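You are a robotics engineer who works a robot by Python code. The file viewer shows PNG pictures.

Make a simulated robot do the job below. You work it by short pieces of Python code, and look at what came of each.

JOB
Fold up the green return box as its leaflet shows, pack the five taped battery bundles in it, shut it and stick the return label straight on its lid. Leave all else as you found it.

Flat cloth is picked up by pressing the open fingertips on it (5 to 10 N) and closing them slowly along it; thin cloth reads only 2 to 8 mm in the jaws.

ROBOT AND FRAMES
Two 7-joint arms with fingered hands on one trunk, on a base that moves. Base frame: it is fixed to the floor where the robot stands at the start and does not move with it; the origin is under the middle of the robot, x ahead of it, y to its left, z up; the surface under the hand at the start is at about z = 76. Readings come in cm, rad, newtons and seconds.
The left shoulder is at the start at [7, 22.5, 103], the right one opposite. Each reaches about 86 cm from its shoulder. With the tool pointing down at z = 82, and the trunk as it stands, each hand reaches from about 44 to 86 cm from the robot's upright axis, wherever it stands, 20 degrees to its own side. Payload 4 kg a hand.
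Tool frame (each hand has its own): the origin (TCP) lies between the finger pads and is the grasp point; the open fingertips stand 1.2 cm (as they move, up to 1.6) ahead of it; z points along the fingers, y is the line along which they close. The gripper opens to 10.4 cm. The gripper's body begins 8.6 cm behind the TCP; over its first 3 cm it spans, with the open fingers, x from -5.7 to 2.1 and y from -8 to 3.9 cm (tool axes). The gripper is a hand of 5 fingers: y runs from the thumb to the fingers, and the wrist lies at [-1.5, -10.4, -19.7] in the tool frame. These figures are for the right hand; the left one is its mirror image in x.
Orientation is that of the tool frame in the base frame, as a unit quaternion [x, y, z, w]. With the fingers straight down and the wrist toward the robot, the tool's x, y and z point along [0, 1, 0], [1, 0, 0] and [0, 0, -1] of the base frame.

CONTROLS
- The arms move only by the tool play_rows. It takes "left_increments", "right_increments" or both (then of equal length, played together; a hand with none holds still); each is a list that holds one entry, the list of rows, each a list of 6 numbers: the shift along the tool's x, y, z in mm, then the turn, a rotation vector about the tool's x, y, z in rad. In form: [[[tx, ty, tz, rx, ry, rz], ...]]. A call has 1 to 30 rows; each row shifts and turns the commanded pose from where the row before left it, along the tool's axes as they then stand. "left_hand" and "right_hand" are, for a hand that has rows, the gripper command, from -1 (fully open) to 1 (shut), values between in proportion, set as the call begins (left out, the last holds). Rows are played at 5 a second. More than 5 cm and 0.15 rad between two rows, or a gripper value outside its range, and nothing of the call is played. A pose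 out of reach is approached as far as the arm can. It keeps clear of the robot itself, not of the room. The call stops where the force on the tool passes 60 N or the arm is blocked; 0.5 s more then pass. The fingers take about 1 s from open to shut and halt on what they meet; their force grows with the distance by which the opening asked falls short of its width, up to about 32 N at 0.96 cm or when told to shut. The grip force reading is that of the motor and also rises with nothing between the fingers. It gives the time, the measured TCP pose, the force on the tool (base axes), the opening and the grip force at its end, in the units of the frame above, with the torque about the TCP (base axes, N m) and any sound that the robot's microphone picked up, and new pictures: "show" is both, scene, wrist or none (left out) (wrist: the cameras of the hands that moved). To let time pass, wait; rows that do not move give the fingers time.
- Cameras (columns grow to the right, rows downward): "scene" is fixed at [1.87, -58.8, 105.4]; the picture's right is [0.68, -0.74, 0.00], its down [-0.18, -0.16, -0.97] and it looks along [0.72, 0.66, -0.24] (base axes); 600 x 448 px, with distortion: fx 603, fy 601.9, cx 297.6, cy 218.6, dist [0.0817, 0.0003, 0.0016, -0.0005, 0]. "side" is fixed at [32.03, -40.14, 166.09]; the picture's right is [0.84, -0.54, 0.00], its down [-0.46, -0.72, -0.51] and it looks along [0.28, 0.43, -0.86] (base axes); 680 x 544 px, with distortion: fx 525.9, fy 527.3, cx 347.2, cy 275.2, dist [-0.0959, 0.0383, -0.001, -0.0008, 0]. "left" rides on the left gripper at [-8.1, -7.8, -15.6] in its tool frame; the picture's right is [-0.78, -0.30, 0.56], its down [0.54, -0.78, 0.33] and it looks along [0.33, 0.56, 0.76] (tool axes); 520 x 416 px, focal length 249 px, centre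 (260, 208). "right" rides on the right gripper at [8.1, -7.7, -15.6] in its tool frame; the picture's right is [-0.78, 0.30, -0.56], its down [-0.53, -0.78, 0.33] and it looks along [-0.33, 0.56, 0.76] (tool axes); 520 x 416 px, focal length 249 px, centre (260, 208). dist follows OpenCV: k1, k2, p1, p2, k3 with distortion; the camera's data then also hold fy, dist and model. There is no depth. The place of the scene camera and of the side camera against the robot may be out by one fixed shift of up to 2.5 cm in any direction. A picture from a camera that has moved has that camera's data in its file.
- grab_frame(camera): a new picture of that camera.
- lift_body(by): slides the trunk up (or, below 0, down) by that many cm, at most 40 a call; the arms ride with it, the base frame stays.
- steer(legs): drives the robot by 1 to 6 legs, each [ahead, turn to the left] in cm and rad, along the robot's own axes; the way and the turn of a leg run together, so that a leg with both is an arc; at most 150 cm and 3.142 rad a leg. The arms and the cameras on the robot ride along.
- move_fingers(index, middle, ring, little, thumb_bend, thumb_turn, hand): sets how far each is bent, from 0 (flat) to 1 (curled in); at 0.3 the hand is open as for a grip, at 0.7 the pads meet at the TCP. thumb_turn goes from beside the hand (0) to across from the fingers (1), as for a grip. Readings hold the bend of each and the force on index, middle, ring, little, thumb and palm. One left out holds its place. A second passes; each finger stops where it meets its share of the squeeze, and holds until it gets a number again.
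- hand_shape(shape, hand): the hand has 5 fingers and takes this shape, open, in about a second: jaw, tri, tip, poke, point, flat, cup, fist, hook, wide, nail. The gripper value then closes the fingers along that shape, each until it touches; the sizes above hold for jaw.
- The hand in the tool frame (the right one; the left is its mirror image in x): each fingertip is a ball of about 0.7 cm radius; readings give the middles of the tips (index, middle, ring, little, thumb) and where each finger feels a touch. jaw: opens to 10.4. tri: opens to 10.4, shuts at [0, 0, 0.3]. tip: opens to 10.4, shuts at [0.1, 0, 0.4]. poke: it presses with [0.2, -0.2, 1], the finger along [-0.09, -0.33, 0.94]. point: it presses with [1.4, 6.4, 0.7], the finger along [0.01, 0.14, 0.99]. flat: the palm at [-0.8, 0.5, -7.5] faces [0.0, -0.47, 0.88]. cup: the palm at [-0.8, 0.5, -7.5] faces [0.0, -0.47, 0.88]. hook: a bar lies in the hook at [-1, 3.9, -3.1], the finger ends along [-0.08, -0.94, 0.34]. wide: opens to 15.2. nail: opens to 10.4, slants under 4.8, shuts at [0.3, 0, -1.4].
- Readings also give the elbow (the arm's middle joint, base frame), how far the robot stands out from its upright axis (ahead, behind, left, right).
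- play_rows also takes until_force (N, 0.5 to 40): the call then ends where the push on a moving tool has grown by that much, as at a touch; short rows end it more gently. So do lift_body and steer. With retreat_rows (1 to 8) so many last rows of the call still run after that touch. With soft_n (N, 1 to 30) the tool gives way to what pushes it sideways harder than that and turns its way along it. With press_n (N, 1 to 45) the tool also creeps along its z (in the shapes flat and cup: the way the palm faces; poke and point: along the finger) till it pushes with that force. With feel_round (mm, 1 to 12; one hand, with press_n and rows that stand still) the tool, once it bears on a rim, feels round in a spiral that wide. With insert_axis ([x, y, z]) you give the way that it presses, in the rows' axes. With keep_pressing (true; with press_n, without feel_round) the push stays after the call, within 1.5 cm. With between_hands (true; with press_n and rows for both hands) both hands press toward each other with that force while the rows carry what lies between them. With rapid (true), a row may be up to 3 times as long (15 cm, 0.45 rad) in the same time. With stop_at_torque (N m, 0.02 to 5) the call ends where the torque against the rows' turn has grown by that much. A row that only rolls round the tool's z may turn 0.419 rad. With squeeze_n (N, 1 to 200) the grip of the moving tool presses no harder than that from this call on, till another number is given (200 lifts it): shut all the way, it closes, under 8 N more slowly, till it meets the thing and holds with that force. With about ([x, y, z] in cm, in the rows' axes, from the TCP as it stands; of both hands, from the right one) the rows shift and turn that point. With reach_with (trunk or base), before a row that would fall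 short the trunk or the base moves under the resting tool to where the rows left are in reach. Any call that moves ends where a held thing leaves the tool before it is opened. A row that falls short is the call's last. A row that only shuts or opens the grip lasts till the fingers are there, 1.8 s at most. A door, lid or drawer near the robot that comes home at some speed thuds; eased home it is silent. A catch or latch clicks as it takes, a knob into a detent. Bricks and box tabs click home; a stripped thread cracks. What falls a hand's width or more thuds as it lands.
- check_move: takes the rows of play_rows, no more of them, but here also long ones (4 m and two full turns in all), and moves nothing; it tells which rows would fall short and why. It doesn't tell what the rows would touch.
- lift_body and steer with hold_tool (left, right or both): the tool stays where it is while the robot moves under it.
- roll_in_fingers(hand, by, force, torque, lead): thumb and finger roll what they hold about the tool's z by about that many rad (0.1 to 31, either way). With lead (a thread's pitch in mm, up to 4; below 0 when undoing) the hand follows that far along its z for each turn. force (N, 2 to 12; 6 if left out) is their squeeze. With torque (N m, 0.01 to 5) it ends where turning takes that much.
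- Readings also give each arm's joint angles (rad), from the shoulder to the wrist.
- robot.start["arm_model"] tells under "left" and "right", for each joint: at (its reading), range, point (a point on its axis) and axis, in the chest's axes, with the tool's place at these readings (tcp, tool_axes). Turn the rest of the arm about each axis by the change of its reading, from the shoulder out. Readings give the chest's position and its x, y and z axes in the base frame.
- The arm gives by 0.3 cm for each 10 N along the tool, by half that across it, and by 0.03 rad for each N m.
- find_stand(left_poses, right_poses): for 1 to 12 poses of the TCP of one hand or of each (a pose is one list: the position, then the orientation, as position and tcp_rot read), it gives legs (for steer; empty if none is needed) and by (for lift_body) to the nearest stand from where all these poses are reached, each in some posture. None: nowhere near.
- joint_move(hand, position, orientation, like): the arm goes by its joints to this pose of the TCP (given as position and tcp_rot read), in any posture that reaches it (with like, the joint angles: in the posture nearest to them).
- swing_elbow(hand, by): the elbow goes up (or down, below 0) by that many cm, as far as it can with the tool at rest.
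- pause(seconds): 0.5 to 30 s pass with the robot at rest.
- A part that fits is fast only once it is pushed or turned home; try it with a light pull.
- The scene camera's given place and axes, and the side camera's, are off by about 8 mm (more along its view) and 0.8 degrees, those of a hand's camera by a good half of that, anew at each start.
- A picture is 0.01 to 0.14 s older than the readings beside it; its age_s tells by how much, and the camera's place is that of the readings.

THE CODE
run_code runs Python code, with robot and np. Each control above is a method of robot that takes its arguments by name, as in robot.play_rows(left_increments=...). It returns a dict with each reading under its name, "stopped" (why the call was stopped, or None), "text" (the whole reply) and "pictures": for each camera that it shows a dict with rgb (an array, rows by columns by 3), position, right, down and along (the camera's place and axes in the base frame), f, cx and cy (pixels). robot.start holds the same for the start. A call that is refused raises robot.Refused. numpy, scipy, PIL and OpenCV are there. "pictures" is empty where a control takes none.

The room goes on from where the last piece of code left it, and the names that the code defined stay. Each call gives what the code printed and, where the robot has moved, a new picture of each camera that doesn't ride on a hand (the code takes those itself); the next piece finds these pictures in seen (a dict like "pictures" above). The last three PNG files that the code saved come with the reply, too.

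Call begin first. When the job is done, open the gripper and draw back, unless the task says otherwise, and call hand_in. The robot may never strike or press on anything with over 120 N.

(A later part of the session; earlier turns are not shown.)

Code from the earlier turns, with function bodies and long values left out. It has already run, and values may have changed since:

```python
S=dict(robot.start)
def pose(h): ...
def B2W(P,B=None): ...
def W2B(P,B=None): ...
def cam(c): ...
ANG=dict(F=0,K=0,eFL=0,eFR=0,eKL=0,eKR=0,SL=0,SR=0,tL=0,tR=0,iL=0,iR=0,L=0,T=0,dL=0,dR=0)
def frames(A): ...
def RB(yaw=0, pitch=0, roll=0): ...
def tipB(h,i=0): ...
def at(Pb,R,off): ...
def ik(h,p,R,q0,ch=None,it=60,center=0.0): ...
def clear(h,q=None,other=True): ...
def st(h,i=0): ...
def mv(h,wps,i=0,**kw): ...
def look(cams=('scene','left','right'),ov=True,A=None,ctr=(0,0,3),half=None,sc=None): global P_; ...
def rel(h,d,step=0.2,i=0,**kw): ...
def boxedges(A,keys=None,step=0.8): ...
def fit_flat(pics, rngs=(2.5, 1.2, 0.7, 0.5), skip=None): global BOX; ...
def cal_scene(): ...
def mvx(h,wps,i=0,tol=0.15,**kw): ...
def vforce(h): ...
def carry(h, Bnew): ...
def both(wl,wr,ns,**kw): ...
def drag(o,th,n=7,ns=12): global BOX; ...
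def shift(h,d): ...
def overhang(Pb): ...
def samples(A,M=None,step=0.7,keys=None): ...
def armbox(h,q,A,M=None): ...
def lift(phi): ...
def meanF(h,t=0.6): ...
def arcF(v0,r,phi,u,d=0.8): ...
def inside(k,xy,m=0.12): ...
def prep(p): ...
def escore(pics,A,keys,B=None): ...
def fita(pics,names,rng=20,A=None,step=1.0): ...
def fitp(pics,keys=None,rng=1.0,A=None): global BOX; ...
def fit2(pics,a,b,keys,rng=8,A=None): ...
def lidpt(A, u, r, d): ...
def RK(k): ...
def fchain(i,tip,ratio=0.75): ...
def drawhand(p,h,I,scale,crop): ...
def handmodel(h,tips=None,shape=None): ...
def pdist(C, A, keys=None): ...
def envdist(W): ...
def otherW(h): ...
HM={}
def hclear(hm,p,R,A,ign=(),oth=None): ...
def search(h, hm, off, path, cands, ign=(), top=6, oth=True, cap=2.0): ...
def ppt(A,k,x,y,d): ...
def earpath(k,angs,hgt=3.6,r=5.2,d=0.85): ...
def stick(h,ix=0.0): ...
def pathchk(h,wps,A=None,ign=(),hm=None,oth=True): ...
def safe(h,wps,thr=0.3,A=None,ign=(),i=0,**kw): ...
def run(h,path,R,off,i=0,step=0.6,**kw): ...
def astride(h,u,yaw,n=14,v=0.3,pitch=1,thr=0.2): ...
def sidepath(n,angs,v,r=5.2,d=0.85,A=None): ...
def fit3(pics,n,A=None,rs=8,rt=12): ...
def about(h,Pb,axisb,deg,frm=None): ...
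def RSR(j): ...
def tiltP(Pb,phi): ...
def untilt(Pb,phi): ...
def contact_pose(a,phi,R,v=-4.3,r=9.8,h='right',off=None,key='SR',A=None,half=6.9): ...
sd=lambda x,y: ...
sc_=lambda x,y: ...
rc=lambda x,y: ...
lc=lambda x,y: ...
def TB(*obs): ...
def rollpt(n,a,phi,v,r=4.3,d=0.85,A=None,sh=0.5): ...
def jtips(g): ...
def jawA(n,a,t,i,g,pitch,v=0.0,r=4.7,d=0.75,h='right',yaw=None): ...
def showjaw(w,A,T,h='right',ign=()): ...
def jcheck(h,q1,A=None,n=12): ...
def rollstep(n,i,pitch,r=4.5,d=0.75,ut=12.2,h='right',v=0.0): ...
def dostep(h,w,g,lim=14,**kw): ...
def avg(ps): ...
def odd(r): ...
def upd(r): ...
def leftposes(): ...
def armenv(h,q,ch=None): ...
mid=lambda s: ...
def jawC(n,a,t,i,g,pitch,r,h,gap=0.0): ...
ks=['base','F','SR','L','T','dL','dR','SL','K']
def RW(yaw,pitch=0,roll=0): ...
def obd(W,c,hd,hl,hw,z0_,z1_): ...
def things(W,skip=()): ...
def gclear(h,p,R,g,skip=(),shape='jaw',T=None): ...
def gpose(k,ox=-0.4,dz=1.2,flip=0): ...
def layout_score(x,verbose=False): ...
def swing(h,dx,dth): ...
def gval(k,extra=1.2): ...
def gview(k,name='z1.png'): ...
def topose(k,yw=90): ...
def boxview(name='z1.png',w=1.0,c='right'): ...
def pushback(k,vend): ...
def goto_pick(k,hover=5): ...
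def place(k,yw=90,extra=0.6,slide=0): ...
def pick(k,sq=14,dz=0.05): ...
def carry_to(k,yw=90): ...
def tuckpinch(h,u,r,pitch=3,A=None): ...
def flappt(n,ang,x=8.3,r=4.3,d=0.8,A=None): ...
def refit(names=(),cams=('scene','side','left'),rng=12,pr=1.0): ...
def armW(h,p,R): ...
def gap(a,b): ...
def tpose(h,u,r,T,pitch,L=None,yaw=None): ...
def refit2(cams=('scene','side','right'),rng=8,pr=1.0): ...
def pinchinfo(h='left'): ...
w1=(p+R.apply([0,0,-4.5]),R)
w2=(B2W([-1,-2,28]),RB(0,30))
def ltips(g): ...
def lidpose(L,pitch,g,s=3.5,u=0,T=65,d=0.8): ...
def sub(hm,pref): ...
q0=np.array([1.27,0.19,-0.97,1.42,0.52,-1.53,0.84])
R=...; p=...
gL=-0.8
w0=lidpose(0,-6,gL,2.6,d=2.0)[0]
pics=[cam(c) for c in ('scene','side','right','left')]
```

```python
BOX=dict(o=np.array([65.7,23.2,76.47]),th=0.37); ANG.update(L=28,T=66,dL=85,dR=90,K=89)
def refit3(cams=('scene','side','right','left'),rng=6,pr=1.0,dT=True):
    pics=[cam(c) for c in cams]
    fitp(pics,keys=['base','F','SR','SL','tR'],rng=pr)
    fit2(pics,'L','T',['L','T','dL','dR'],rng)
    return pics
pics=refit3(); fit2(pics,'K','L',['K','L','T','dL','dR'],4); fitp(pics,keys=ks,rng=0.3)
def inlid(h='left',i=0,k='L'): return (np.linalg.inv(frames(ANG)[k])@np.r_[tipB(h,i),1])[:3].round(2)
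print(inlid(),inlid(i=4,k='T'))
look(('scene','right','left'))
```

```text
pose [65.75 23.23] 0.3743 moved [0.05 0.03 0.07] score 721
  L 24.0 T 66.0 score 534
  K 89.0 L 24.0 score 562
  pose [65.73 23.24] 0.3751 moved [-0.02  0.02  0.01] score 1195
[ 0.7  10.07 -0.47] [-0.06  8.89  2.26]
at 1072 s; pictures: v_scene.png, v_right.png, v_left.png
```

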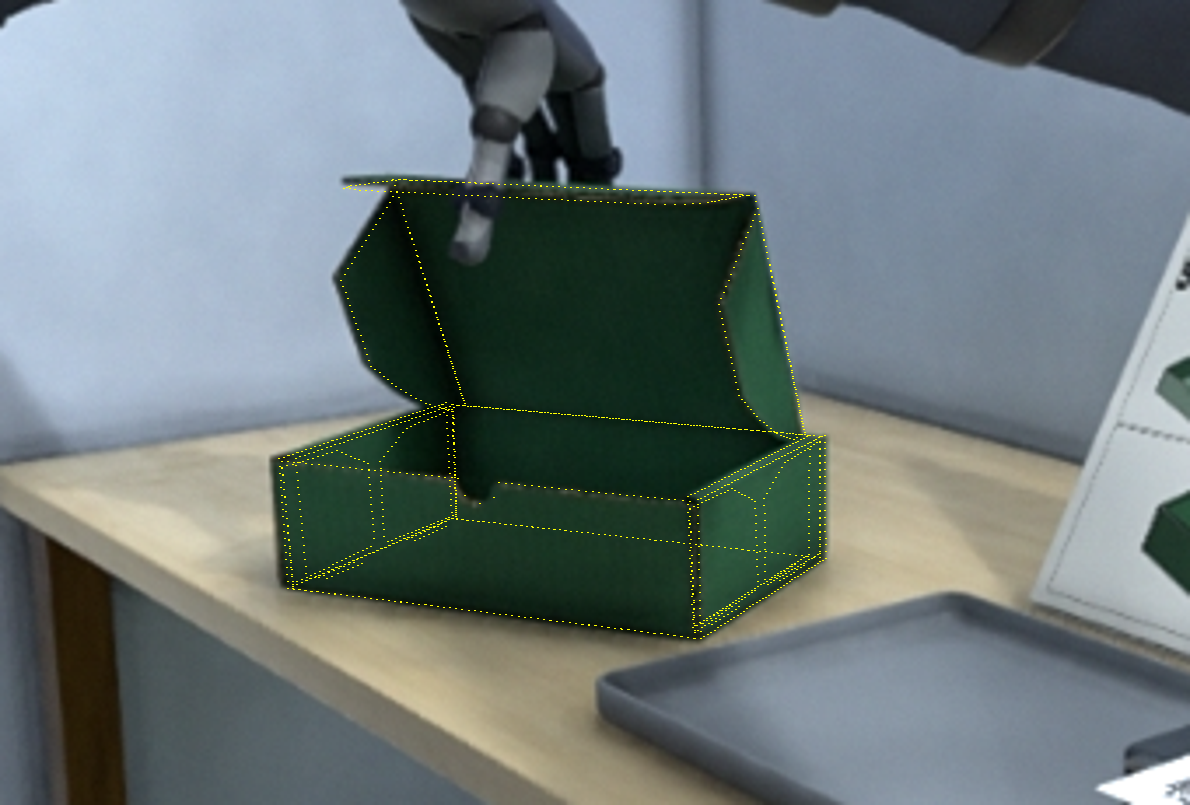

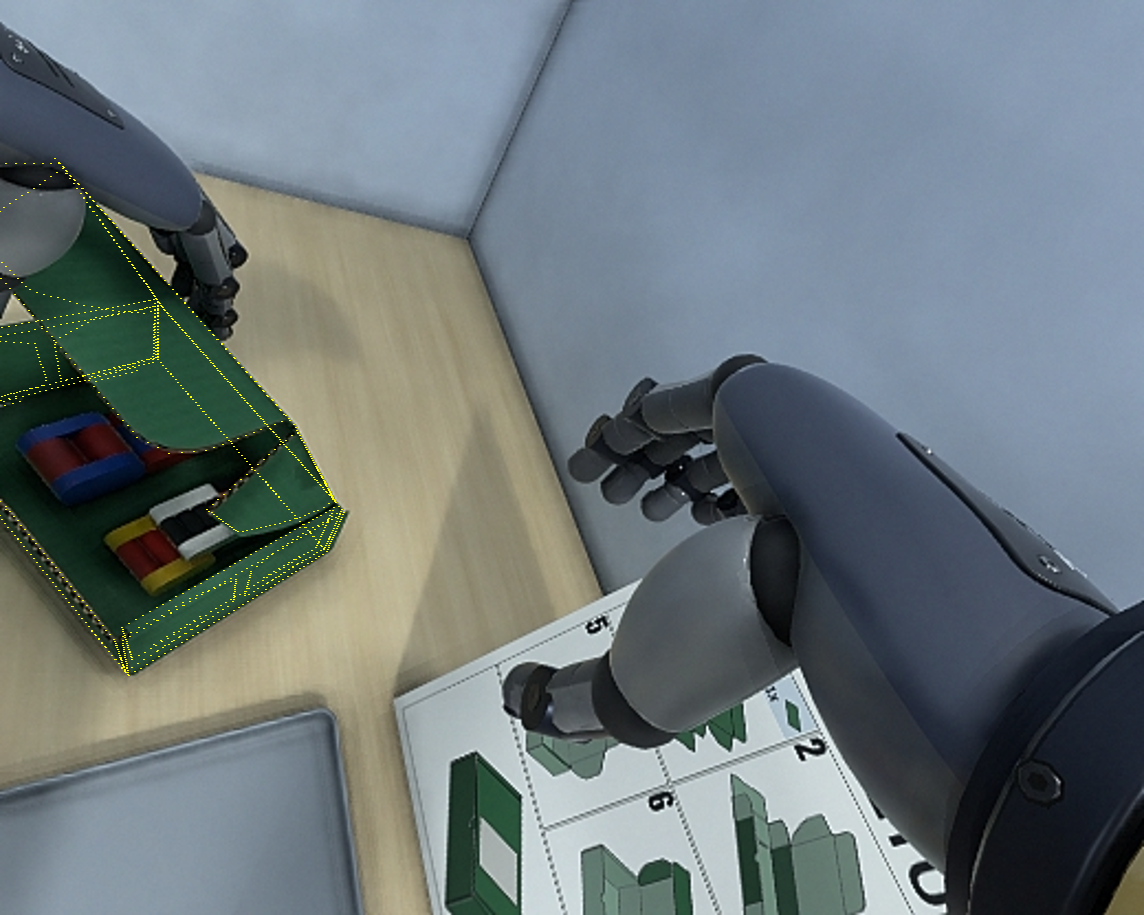

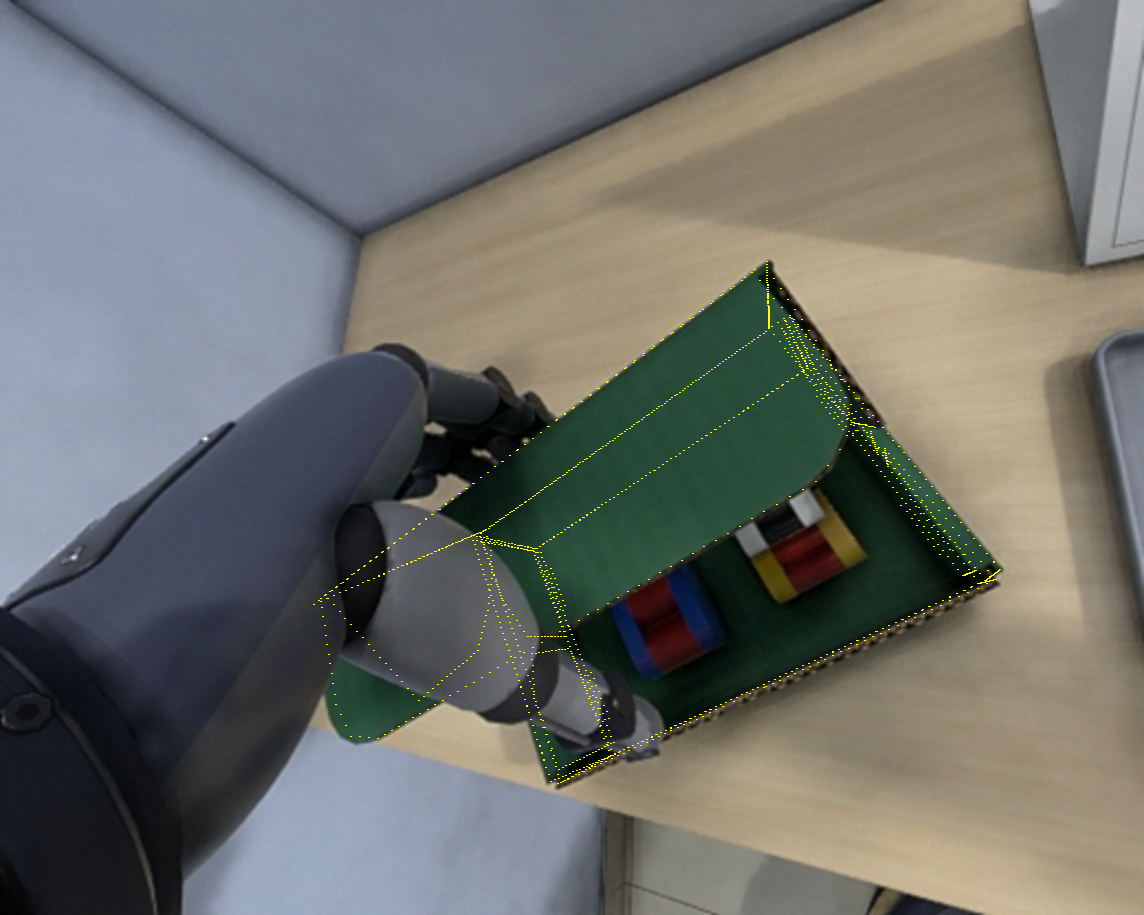

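```python
for d in ([0,-0.35,-0.7],[0,-0.5,-0.7],[0,-0.7,-0.7]):
    r=rel('left',d,step=0.25,until_force=6)
    r=upd(robot.pause(seconds=0.5)); F=np.array(S['left_contact_force']); print('   Fbox',(W2B(F+BOX['o'])).round(1))
ANG['L']=36
pics=refit3(rng=8); print(inlid(),inlid(i=1),inlid(i=4,k='T'))
look(('scene','right'))
```

```text
left tipB [ 0.54  3.27 15.12] F [2.6, 0.0, 1.7] ff [1.5, 1.2, 0.0, 0.1, 0.0, 0.0] elbow [37.59, 44.09, 103.14] {}
   Fbox [-0.6  2.2  1.1]
  left tipB [ 0.57  2.69 14.53] F [2.4, 0.1, 2.4] ff [1.6, 0.9, 0.0, 0.1, 0.1, 0.0] elbow [37.14, 44.38, 102.68] {}
   Fbox [-0.3  2.4  1.9]
  left tipB [ 0.57  2.   14.04] F [1.8, 0.3, 2.8] ff [1.7, 0.9, 0.0, 0.0, 0.1, 0.0] elbow [37.1, 44.33, 102.5] {}
   Fbox [-0.5  1.7  1.6]
  pose [65.78 23.22] 0.3760 moved [ 0.05 -0.02  0.01] score 610
  L 38.0 T 66.0 score 449
[ 0.55  9.27 -0.16] [-1.23  9.19 -0.32] [-0.12  8.06  0.63]
at 1077 s; pictures: scene, side, v_scene.png, v_right.png
```

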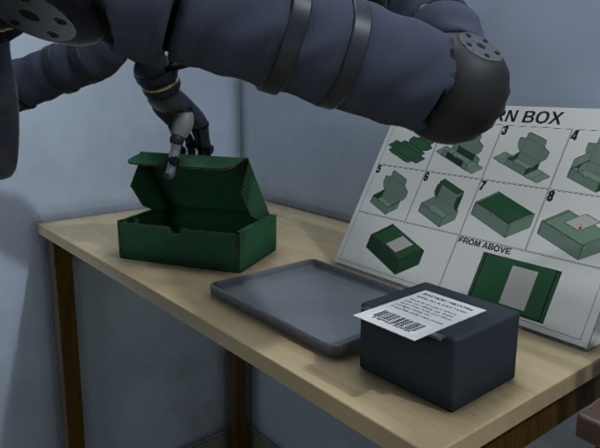

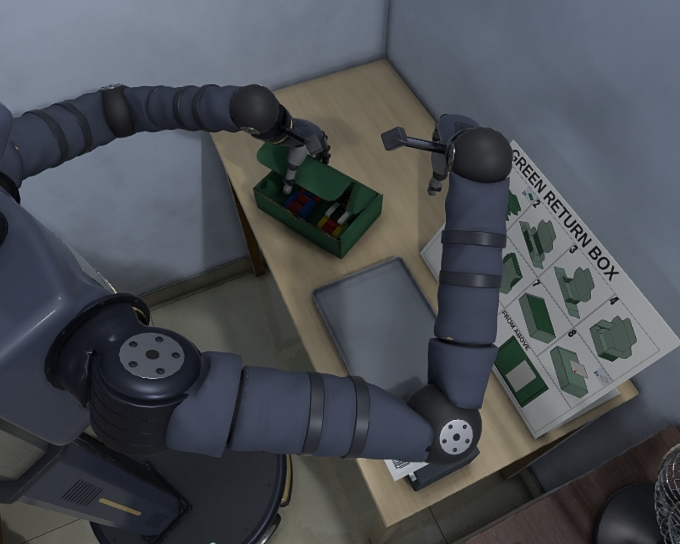

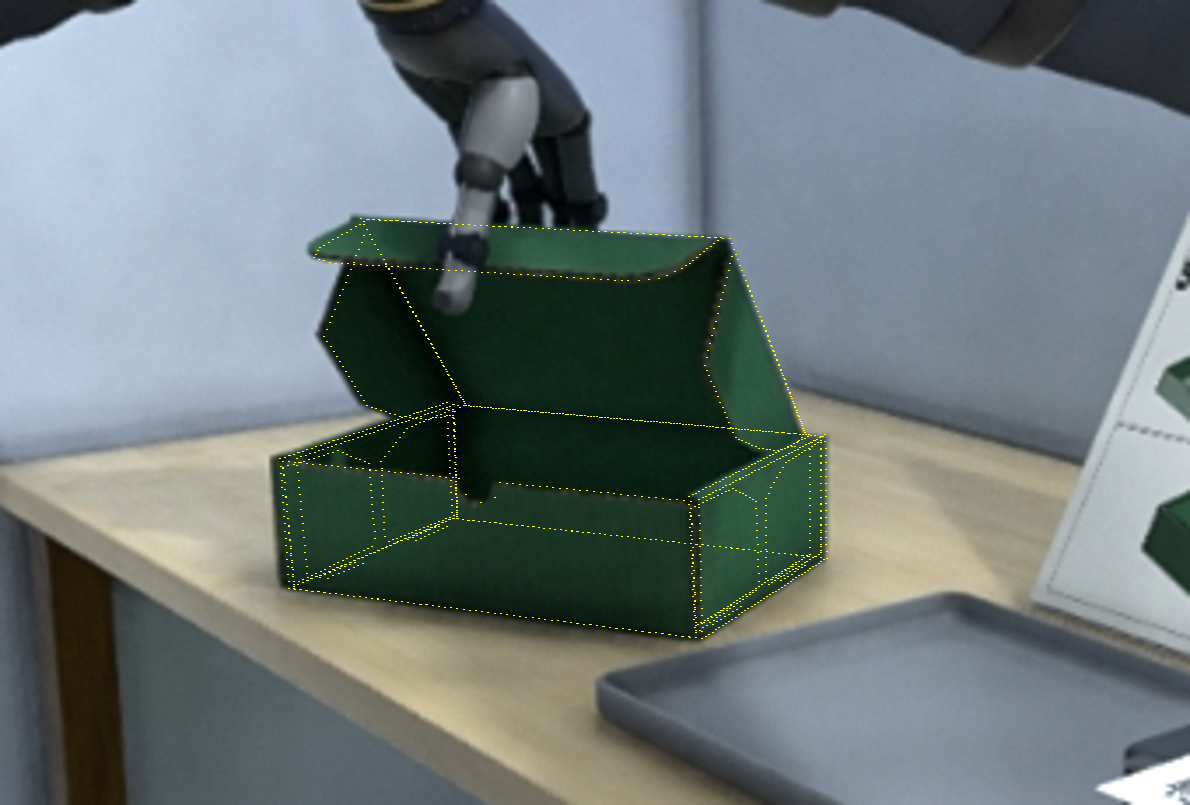

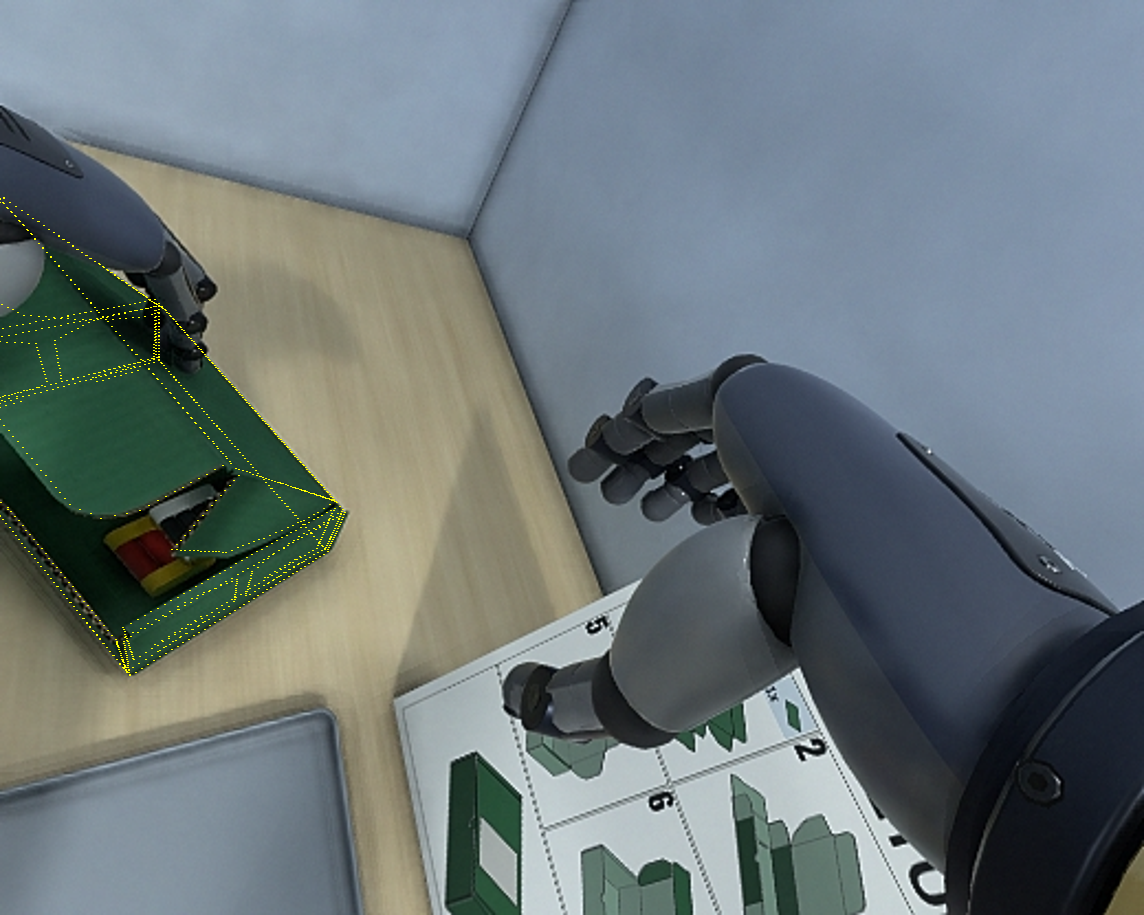

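```python
r=mv('left',[lidpose(L,-6,gL,4.7,d=0.25)[0] for L in (44,50,56)],step=0.4,until_force=4)
r=upd(robot.pause(seconds=0.5)); print('   Fbox',(W2B(np.array(S['left_contact_force'])+BOX['o'])).round(1))
ANG['L']=56
pics=refit3(rng=6); print(inlid(),inlid(i=1),inlid(i=4,k='T'))
look(('scene','side','right'))
```

```text
left tipB [ 0.64 -0.17 11.67] F [1.0, -0.4, 3.0] ff [1.1, 1.7, 0.1, 0.1, 0.0, 0.0] elbow [36.08, 44.32, 100.92] {}
   Fbox [-1.1  1.2  2. ]
  pose [65.31 22.97] 0.3867 moved [-0.47 -0.25  0.16] score 575
  L 56.0 T 62.0 score 427
[ 0.59  8.7  -0.35] [-1.11  8.73 -0.42] [-0.13  6.28 -1.56]
at 1080 s; pictures: scene, side, v_scene.png, v_side.png, v_right.png
```

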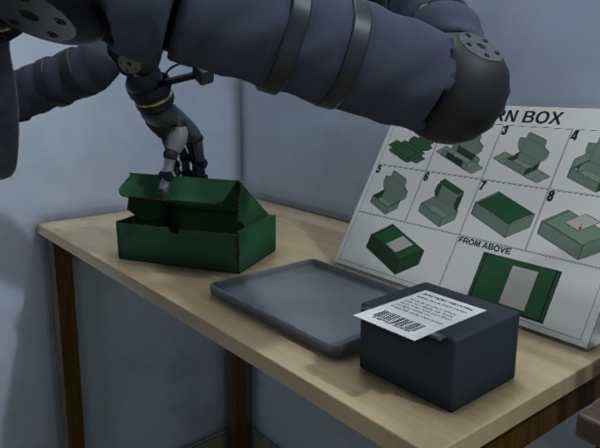

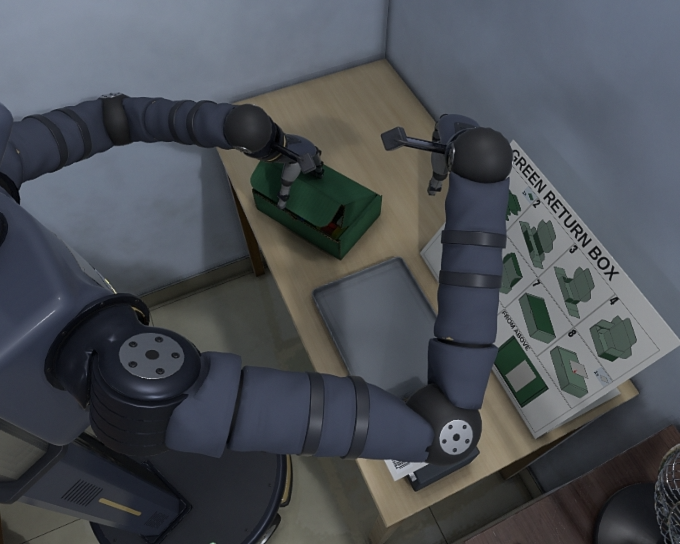

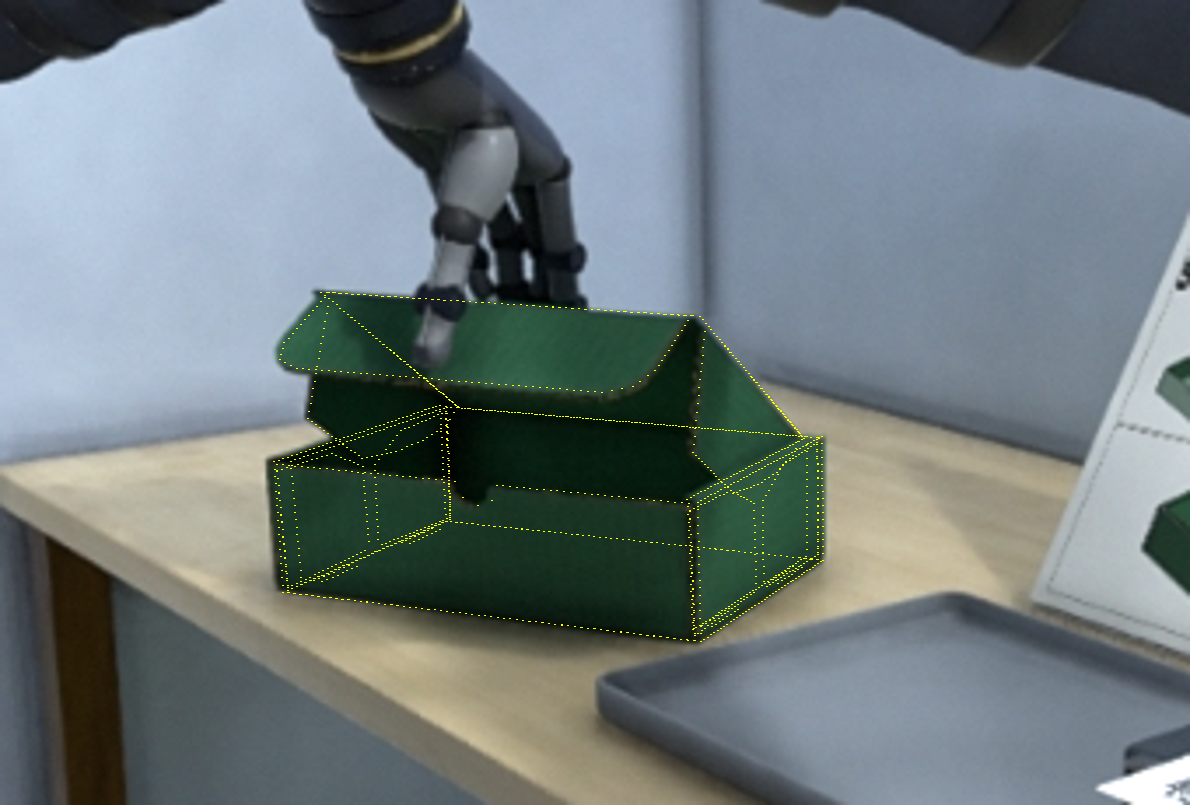

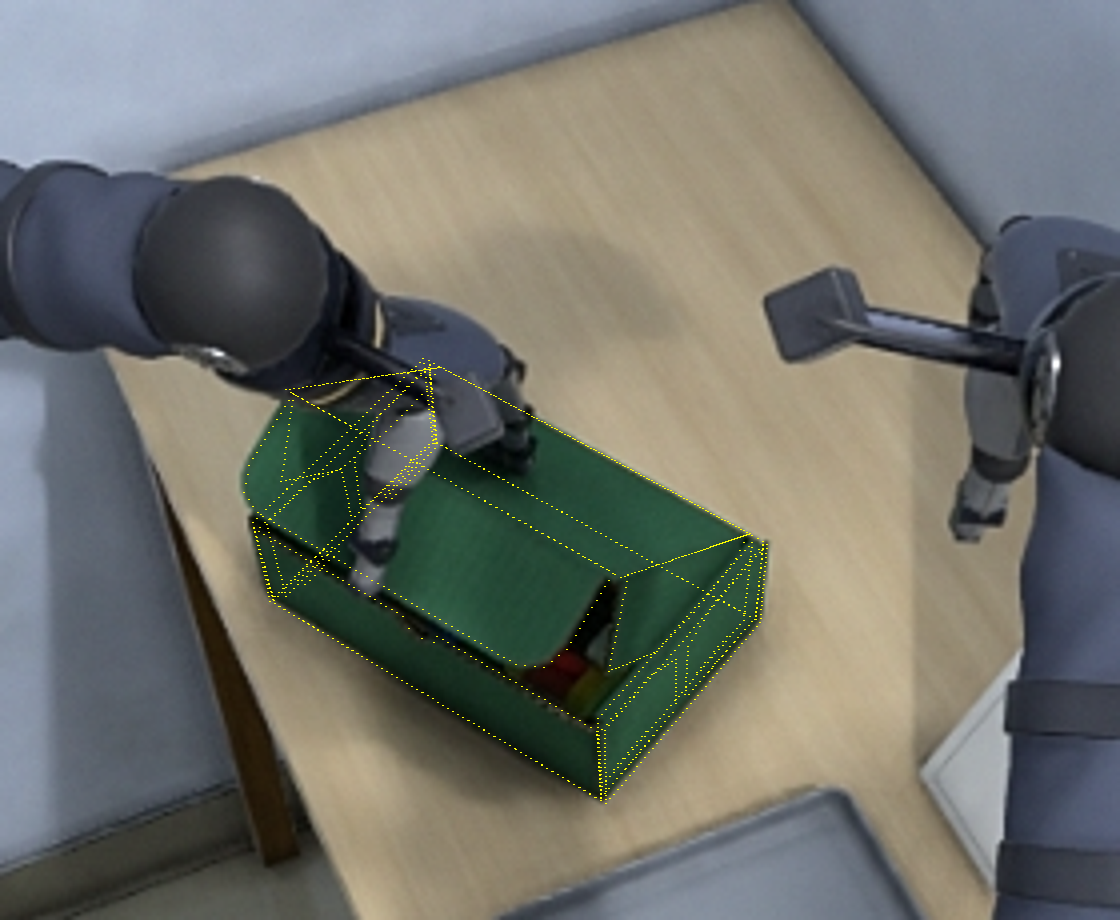

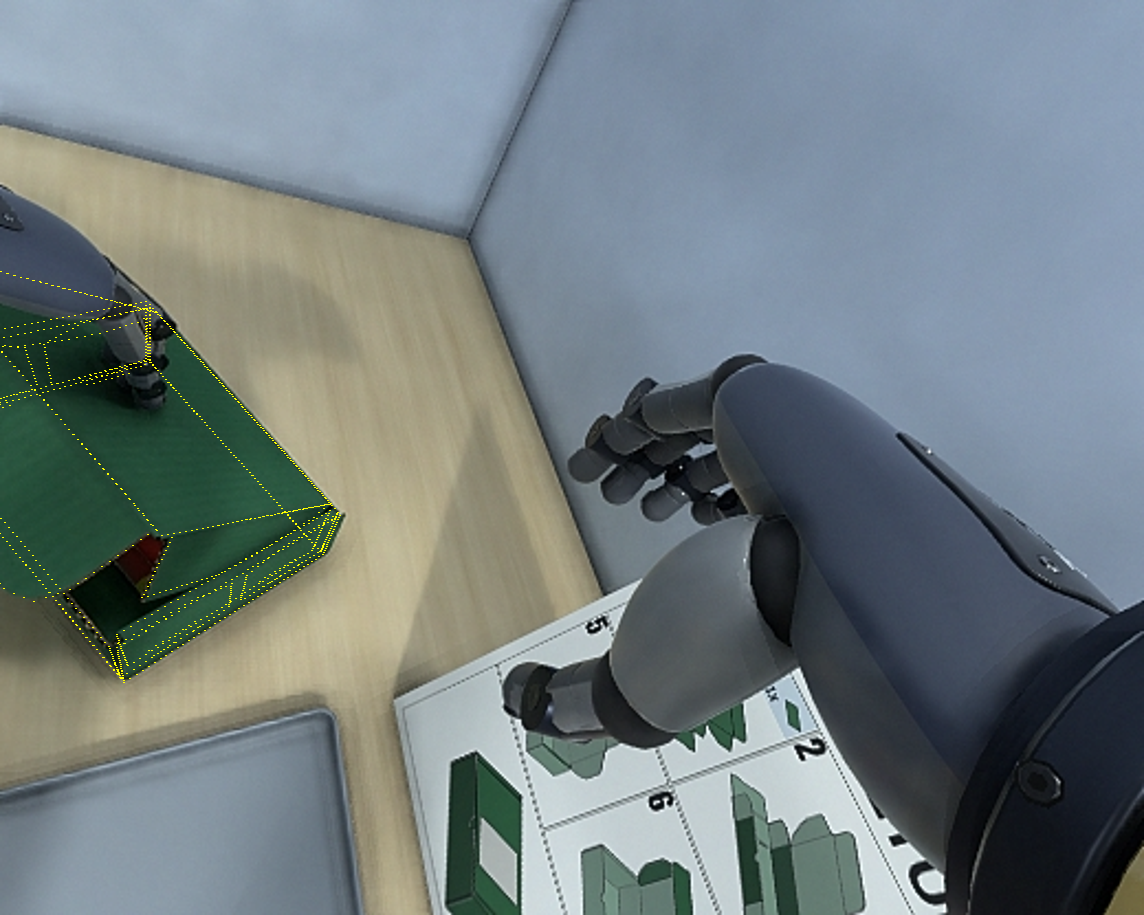

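```python
hmR=handmodel('right',jtips(1.0),'jaw'); offR=jtips(1.0)[0]
print(jtips(1.0).round(2).tolist())
pathB=[(np.array([4.,8.15,3.6]),dict(ANG)),(np.array([4.,8.15,3.6]),dict(ANG,L=75,T=100))]
out=search('right',hmR,offR,pathB,[(y,p,r) for y in (30,45,60,75,90) for p in (-10,5,20,35) for r in (-15,0,15,30)],ign=[('K','ixD'),('base','ixD'),('eKR','ixD')],top=14,cap=1.0)
```

```text
[[0.61, 1.03, 0.38], [-1.16, 1.07, 0.42], [-2.75, 1.19, -0.03], [-4.29, 1.44, -1.21], [0.06, -1.11, 0.32]]
   ((75, -10, 0), (-0.32, 'K', 'thP'), 0.5, 0.0, 8.3)
   ((90, -10, 0), (-0.07, 'K', 'ixM'), 0.27, 0.0, 8.6)
   ((75, 5, 0), (-0.45, 'K', 'thP'), 0.6, 0.0, 8.1)
   ((90, 5, 0), (-0.08, 'K', 'ixM'), 0.13, 0.0, 8.6)
   ((60, -10, -15), (-0.64, 'K', 'thD'), 0.66, 0.0, 6.1)
   ((30, -10, 15), (-0.64, 'L', 'thP'), 0.63, 0.0, 7.5)
   ((45, 5, 15), (-0.66, 'L', 'thenar'), 0.7, 0.0, 7.9)
   ((90, -10, -15), (-0.72, 'L', 'ixP'), 0.63, 0.0, 7.2)
   ((45, 5, 30), (-0.72, 'L', 'thenar'), 0.59, 0.0, 8.7)
   ((45, -10, 15), (-0.72, 'K', 'thD'), 0.54, 0.0, 8.3)
   ((90, 5, -15), (-0.75, 'K', 'ixM'), 0.65, 0.0, 7.8)
   ((90, 20, -15), (-0.81, 'K', 'ixM'), 0.61, 0.0, 8.8)
   ((60, 20, 0), (-0.82, 'L', 'thenar'), 0.75, 0.0, 4.5)
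   ((30, -10, 30), (-0.82, 'L', 'thP'), 0.57, 0.0, 8.6)
at 1080 s; pictures: none, as the robot has not moved
```

```python
for g in (1.0,0.0,-1.0):
    print('g',g)
    hmR=handmodel('right',jtips(g),'jaw'); offR=jtips(g)[4]
    pathB=[(np.array([5.,8.15,3.8]),dict(ANG)),(np.array([5.,8.15,3.8]),dict(ANG,L=75,T=100))]
    out=search('right',hmR,offR,pathB,[(y,p,r) for y in (0,20,40,60,75) for p in (-20,-10,0,12) for r in (-20,-10,0,15,30)],top=6,cap=0.3)
```

```text
g 1.0
   ((60, 0, 15), (-0.24, 'K', 'thP'), 0.44, 0.0, 8.4)
   ((75, -10, 0), (-0.3, 'K', 'thP'), 0.47, 0.0, 7.9)
   ((20, -20, 15), (-0.32, 'K', 'thP'), 0.46, 0.0, 8.1)
   ((75, -20, 0), (-0.2, 'K', 'thP'), 0.33, 0.0, 8.1)
   ((40, 0, 30), (-0.37, 'K', 'thP'), 0.49, 0.0, 8.6)
   ((40, -10, 15), (-0.38, 'K', 'thP'), 0.51, 0.0, 7.9)
g 0.0
   ((20, -10, 30), (-0.03, 'K', 'thP'), 0.44, 0.0, 7.8)
   ((0, -20, 15), (-0.04, 'K', 'thP'), 0.46, 0.0, 7.2)
   ((0, -20, 30), (-0.04, 'K', 'thP'), 0.51, 0.0, 7.6)
   ((0, -20, 0), (-0.05, 'K', 'thP'), 0.35, 0.0, 7.2)
   ((75, -10, 0), (-0.17, 'K', 'thP'), 0.39, 0.0, 7.3)
   ((40, -10, 15), (0.02, 'K', 'thP'), 0.3, 0.0, 7.5)
g -1.0
   ((0, -10, 30), (0.13, 'K', 'thD'), 0.54, 0.0, 6.4)
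   ((0, -10, 15), (0.13, 'K', 'thD'), 0.49, 0.0, 5.9)
   ((20, 0, 30), (0.13, 'K', 'thD'), 0.51, 0.0, 6.7)
   ((0, -10, 0), (0.13, 'K', 'thD'), 0.4, 0.0, 6.2)
   ((40, 0, 15), (0.13, 'K', 'thD'), 0.42, 0.0, 6.7)
   ((40, 12, 30), (0.13, 'K', 'thD'), 0.42, 0.0, 7.1)
at 1080 s; pictures: none, as the robot has not moved
```

```python
hmR=handmodel('right',jtips(-1.0),'jaw'); offR=jtips(-1.0)[4]
o=otherW('right')
for c in [(0,-10,30),(20,0,30),(10,-3,28),(40,0,15)]:
    R=RB(*c); p,_=at(np.array([5.,8.15,4.2]),R,offR)
    print(c,hclear(hmR,p,R,ANG,[('K','thD'),('L','thD')],o)[:7])
    q,e,m,pts=ik('right',p,R,np.array(S['right_joint angles']),it=60); print('   ',m,q,pts[3],clear('right',q))
```

```text
(0, -10, 30) [(0.21, 'K', 'thP'), (0.28, 'L', 'thP'), (0.68, 'table', 'ringD'), (2.82, 'dR', 'thenar'), (3.31, 'iR', 'thenar'), (3.31, 'tR', 'thenar'), (3.52, 'eKR', 'thenar')]
    0.531330793035744 [ 1.05  0.13 -0.8   0.69  1.11 -0.95  0.29] [53.17 -7.91 99.9 ] {'wall': (39.0, 'hand'), 'back': (16.3, 'hand'), 'table': (4.8, 'hand'), 'tray': (11.2, 'hand'), 'disp': (13.3, 'elbow'), 'leaf': (8.5, 'wrist'), 'other': (6.5, 'fa')}
(20, 0, 30) [(0.2, 'K', 'thP'), (0.27, 'L', 'thP'), (2.46, 'table', 'ringD'), (3.01, 'dR', 'thenar'), (3.5, 'iR', 'thenar'), (3.5, 'tR', 'thenar'), (3.59, 'base', 'thD')]
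    0.5066188021422091 [ 1.06  0.11 -0.77  0.62  1.31 -0.94 -0.15] [ 53.21  -7.1  100.33] {'wall': (37.5, 'hand'), 'back': (16.9, 'hand'), 'table': (5.8, 'hand'), 'tray': (11.9, 'hand'), 'disp': (14.1, 'elbow'), 'leaf': (7.6, 'wrist'), 'other': (6.6, 'fa')}
(10, -3, 28) [(0.12, 'K', 'thP'), (0.18, 'L', 'thP'), (2.0, 'table', 'ringD'), (2.97, 'dR', 'thenar'), (3.45, 'iR', 'thenar'), (3.45, 'tR', 'thenar'), (3.59, 'base', 'thD')]
    0.548988218432875 [ 1.03  0.15 -0.81  0.75  1.13 -0.91  0.16] [53.02 -8.56 99.37] {'wall': (38.3, 'hand'), 'back': (16.8, 'hand'), 'table': (5.7, 'hand'), 'tray': (11.3, 'elbow'), 'disp': (12.4, 'elbow'), 'leaf': (9.0, 'wrist'), 'other': (6.6, 'fa')}
(40, 0, 15) [(0.19, 'K', 'thP'), (0.21, 'L', 'thP'), (2.31, 'other', 'cam'), (3.12, 'table', 'ringD'), (3.59, 'base', 'thD'), (3.91, 'dR', 'thP'), (4.44, 'iR', 'thP')]
    0.4178662140569797 [ 1.15  0.02 -0.86  0.51  1.3  -1.03 -0.49] [ 53.45  -3.81 102.97] {'wall': (34.5, 'hand'), 'back': (18.6, 'wrist'), 'table': (6.9, 'hand'), 'tray': (14.9, 'elbow'), 'disp': (18.3, 'elbow'), 'leaf': (11.9, 'wrist'), 'other': (2.8, 'fa')}
at 1080 s; pictures: none, as the robot has not moved
```

```python
upd(robot.play_rows(right_increments=[[[0]*6]*3],right_hand=-1)); HM['right']=handmodel('right')
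RS=RB(18,0,30)
wps=[at(np.array([13.,9.5,18]),RS,offR),at(np.array([5.5,10.,8]),RS,offR),at(np.array([5.,9.5,4.2]),RS,offR)]
safe('right',wps,thr=0.8,i=4)
r=mv('right',[at(np.array([5.,8.1,4.2]),RS,offR)],i=4,step=0.2,until_force=2)
pics=refit3(cams=('scene','side','left'),rng=4); print(inlid(),inlid(i=1),inlid(i=4,k='T'))
look(('scene','left','right'))
```

```text
path [(1.49, 'K', 'thD'), (1.56, 'L', 'thP'), (2.38, 'table', 'ringD'), (3.76, 'dR', 'thP')]
 plan right margin 0.45 err 0.00 {} q [ 1.11  0.06 -0.74  0.49  1.31 -0.91 -0.19] elbow [ 53.39  -5.38 101.65]
  right tipB [5.19 9.24 4.14] F [-0.8, 0.0, 0.6] ff [0.0, 0.1, 0.0, 0.1, 0.0, 0.0] elbow [53.29, -5.95, 100.92] {}
  refine
  right tipB [4.84 9.56 4.09] F [-0.7, 0.3, -0.1] ff [0.0, 0.1, 0.0, 0.0, 0.0, 0.0] elbow [53.37, -5.22, 100.99] {}
  right tipB [5.05 8.32 4.36] F [1.7, -0.3, 0.9] ff [0.0, 0.1, 0.1, 0.1, 1.7, 0.0] elbow [53.19, -8.09, 99.17] {}
  pose [65.23 22.94] 0.3830 moved [-0.08 -0.03 -0.06] score 435
  L 56.0 T 64.0 score 331
[ 0.59  8.6  -0.41] [-1.11  8.64 -0.48] [-0.07  6.12 -1.73]
at 1088 s; pictures: scene, side, v_scene.png, v_left.png, v_right.png
```

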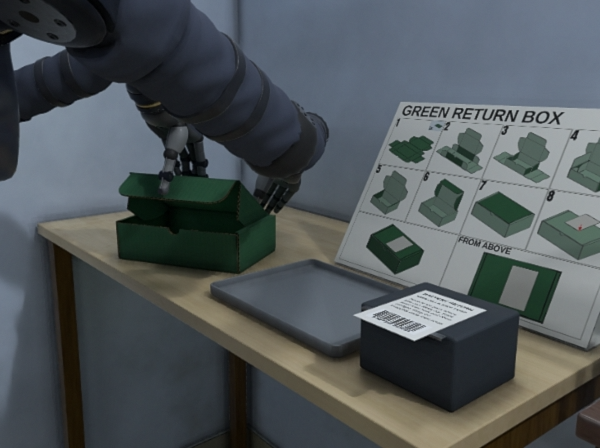

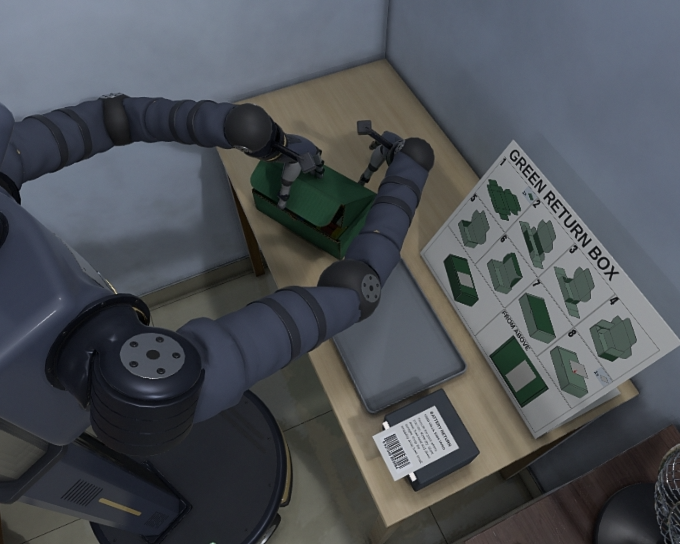

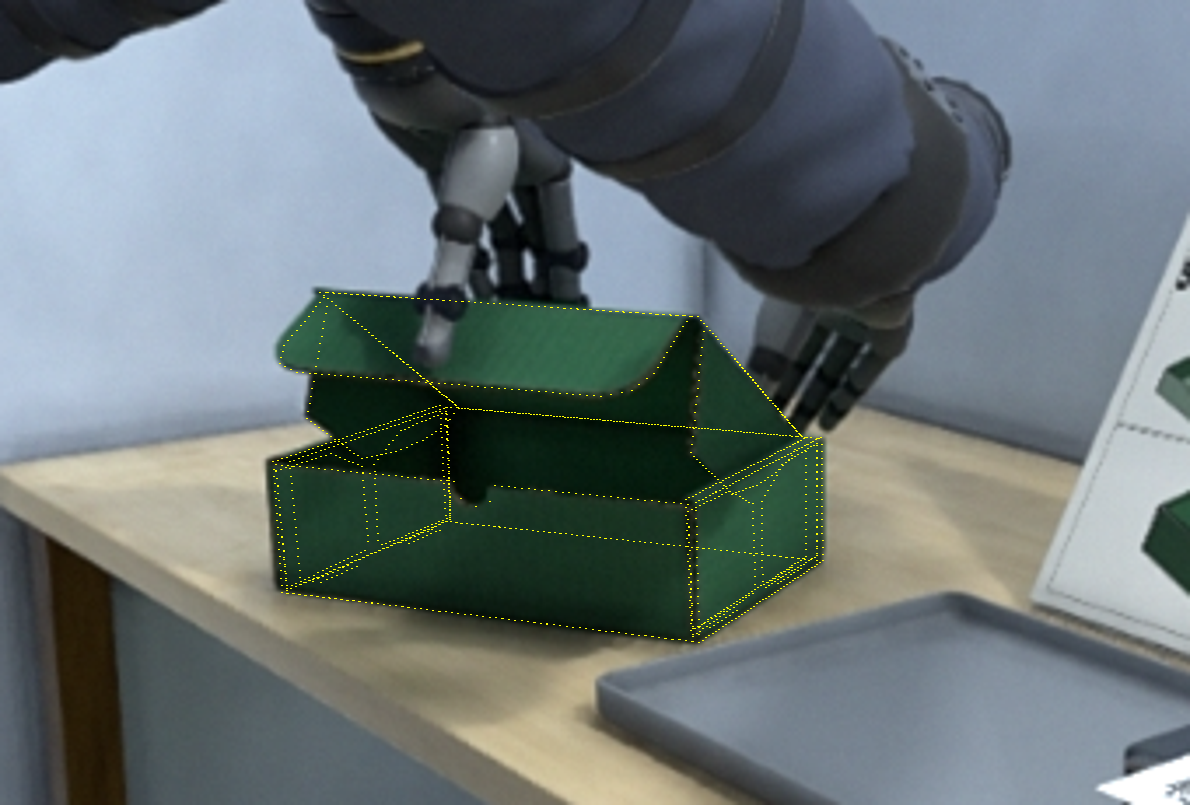

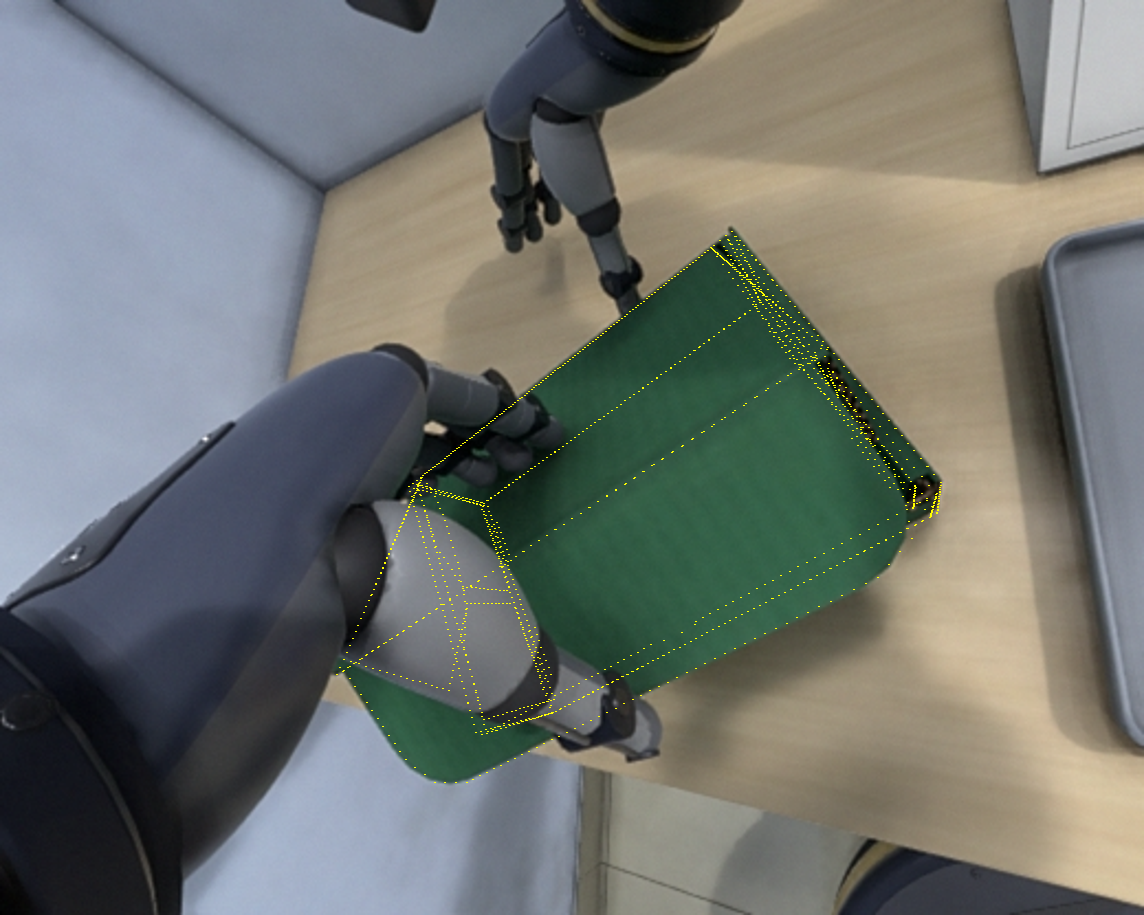

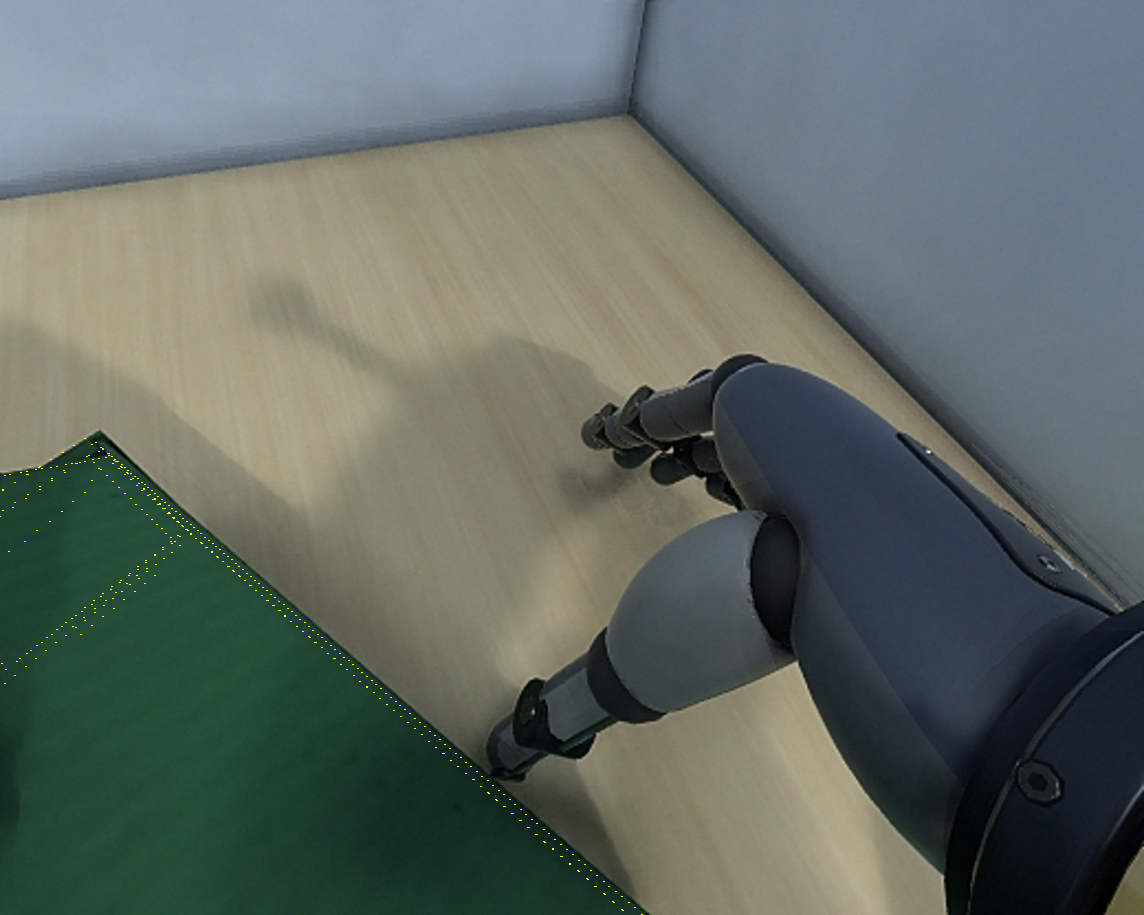

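```python
def fork(L,T,y=8.6,r=4.2,df=0.42,dt=0.6):
    A=dict(ANG,L=L,T=T); Pf=ppt(A,'L',0,y,df); Pt=ppt(A,'T',0,r,dt); d=Pf-Pt; D=np.hypot(d[1],d[2])
    gs=np.linspace(-1,0.5,31); Ds=[ltips(g)[:2,1].mean()-ltips(g)[4,1] for g in gs]; g=float(np.interp(-D,-np.array(Ds),gs))
    t=ltips(g); off=np.array([0,t[:2,1].mean(),t[:2,2].mean()]); dz=off[2]-t[4,2]
    pitch=np.degrees(np.arctan2(d[2],d[1]))+np.degrees(np.arctan2(dz,D)); R=RB(0,pitch)
    return at(Pf,R,off),g,pitch,A
for T in (60,75,90,103):
    wp,g,pt,A=fork(56,T); hm=handmodel('left',ltips(g),'jaw')
    print(T,round(g,2),round(pt,1),hclear(hm,*wp,A,[('L','ixD'),('L','midD'),('L','ringD'),('T','thD')],otherW('left'))[:3], 'tip',ppt(A,'T',0,5.9,0).round(1))
for T,kw in ((60,dict(r=5.2,dt=1.2)),(64,{}),(76,{}),(90,{})):
    wp,g,pt,A=fork(56,T,**kw)
    r=mv('left',[wp],step=0.4,astep=0.04,grip=g,i=4,squeeze_n=12)
ANG['T']=88
pics=refit3(cams=('scene','side','left'),rng=8); print(inlid(),inlid(i=1),inlid(i=4,k='T')); st('right',4)
look(('scene','left'))
```

```text
60 -0.42 -9.2 [(1.2, 'L', 'midM'), (1.55, 'T', 'thP'), (4.98, 'other', 'palm')] tip [ 0.  -9.5 11.9]
75 -0.31 -3.0 [(1.19, 'L', 'litD'), (1.46, 'T', 'thP'), (4.92, 'F', 'thD')] tip [ 0.  -8.7 10.6]
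90 -0.18 3.0 [(1.12, 'L', 'litD'), (1.35, 'T', 'thP'), (4.05, 'F', 'thD')] tip [ 0.  -7.6  9.6]
103 -0.04 7.9 [(1.05, 'L', 'litD'), (1.23, 'T', 'thP'), (3.6, 'F', 'thD')] tip [ 0.  -6.4  8.9]
  left tipB [-0.03 -8.39 12.84] F [-0.2, 0.5, 1.2] ff [0.8, 0.2, 0.1, 0.0, 0.0, 0.1] elbow [36.6, 44.0, 101.12] {}
  left tipB [ 0.09 -7.9  12.83] F [-0.7, 0.0, 2.4] ff [0.8, 0.3, 0.1, 0.0, 1.5, 0.0] elbow [36.53, 43.94, 101.08] {}
  left tipB [-0.08 -7.65 11.99] F [-1.1, -1.1, 1.5] ff [0.9, 0.7, 0.1, 0.0, 2.9, 0.0] elbow [35.93, 44.41, 100.38] {}
  ! stopped in row 3 (left hand): the held thing left the tool; the commanded pose is now the measured one ['stopped in row 3 (left hand): the held thing left the tool; the commanded pose is now the measured one']
  left tipB [-0.01 -7.72 11.49] F [-2.2, 0.8, 1.4] ff [0.1, 0.0, 0.0, 0.0, 2.5, 0.0] elbow [35.72, 44.85, 100.35] {}
  pose [65.09 22.8 ] 0.3716 moved [-0.14 -0.14 -0.17] score 483
  L 58.0 T 82.0 score 324
[ 0.38  8.74 -0.8 ] [-1.2   8.62 -0.79] [-0.01  3.9  -0.69]
  right tipB [4.94 8.39 4.63] F [2.0, -0.5, 0.8] ff [0.0, 0.0, 0.0, 0.1, 1.8, 0.0] elbow [53.19, -8.09, 99.17] {}
at 1093 s; pictures: scene, side, v_scene.png, v_left.png
```

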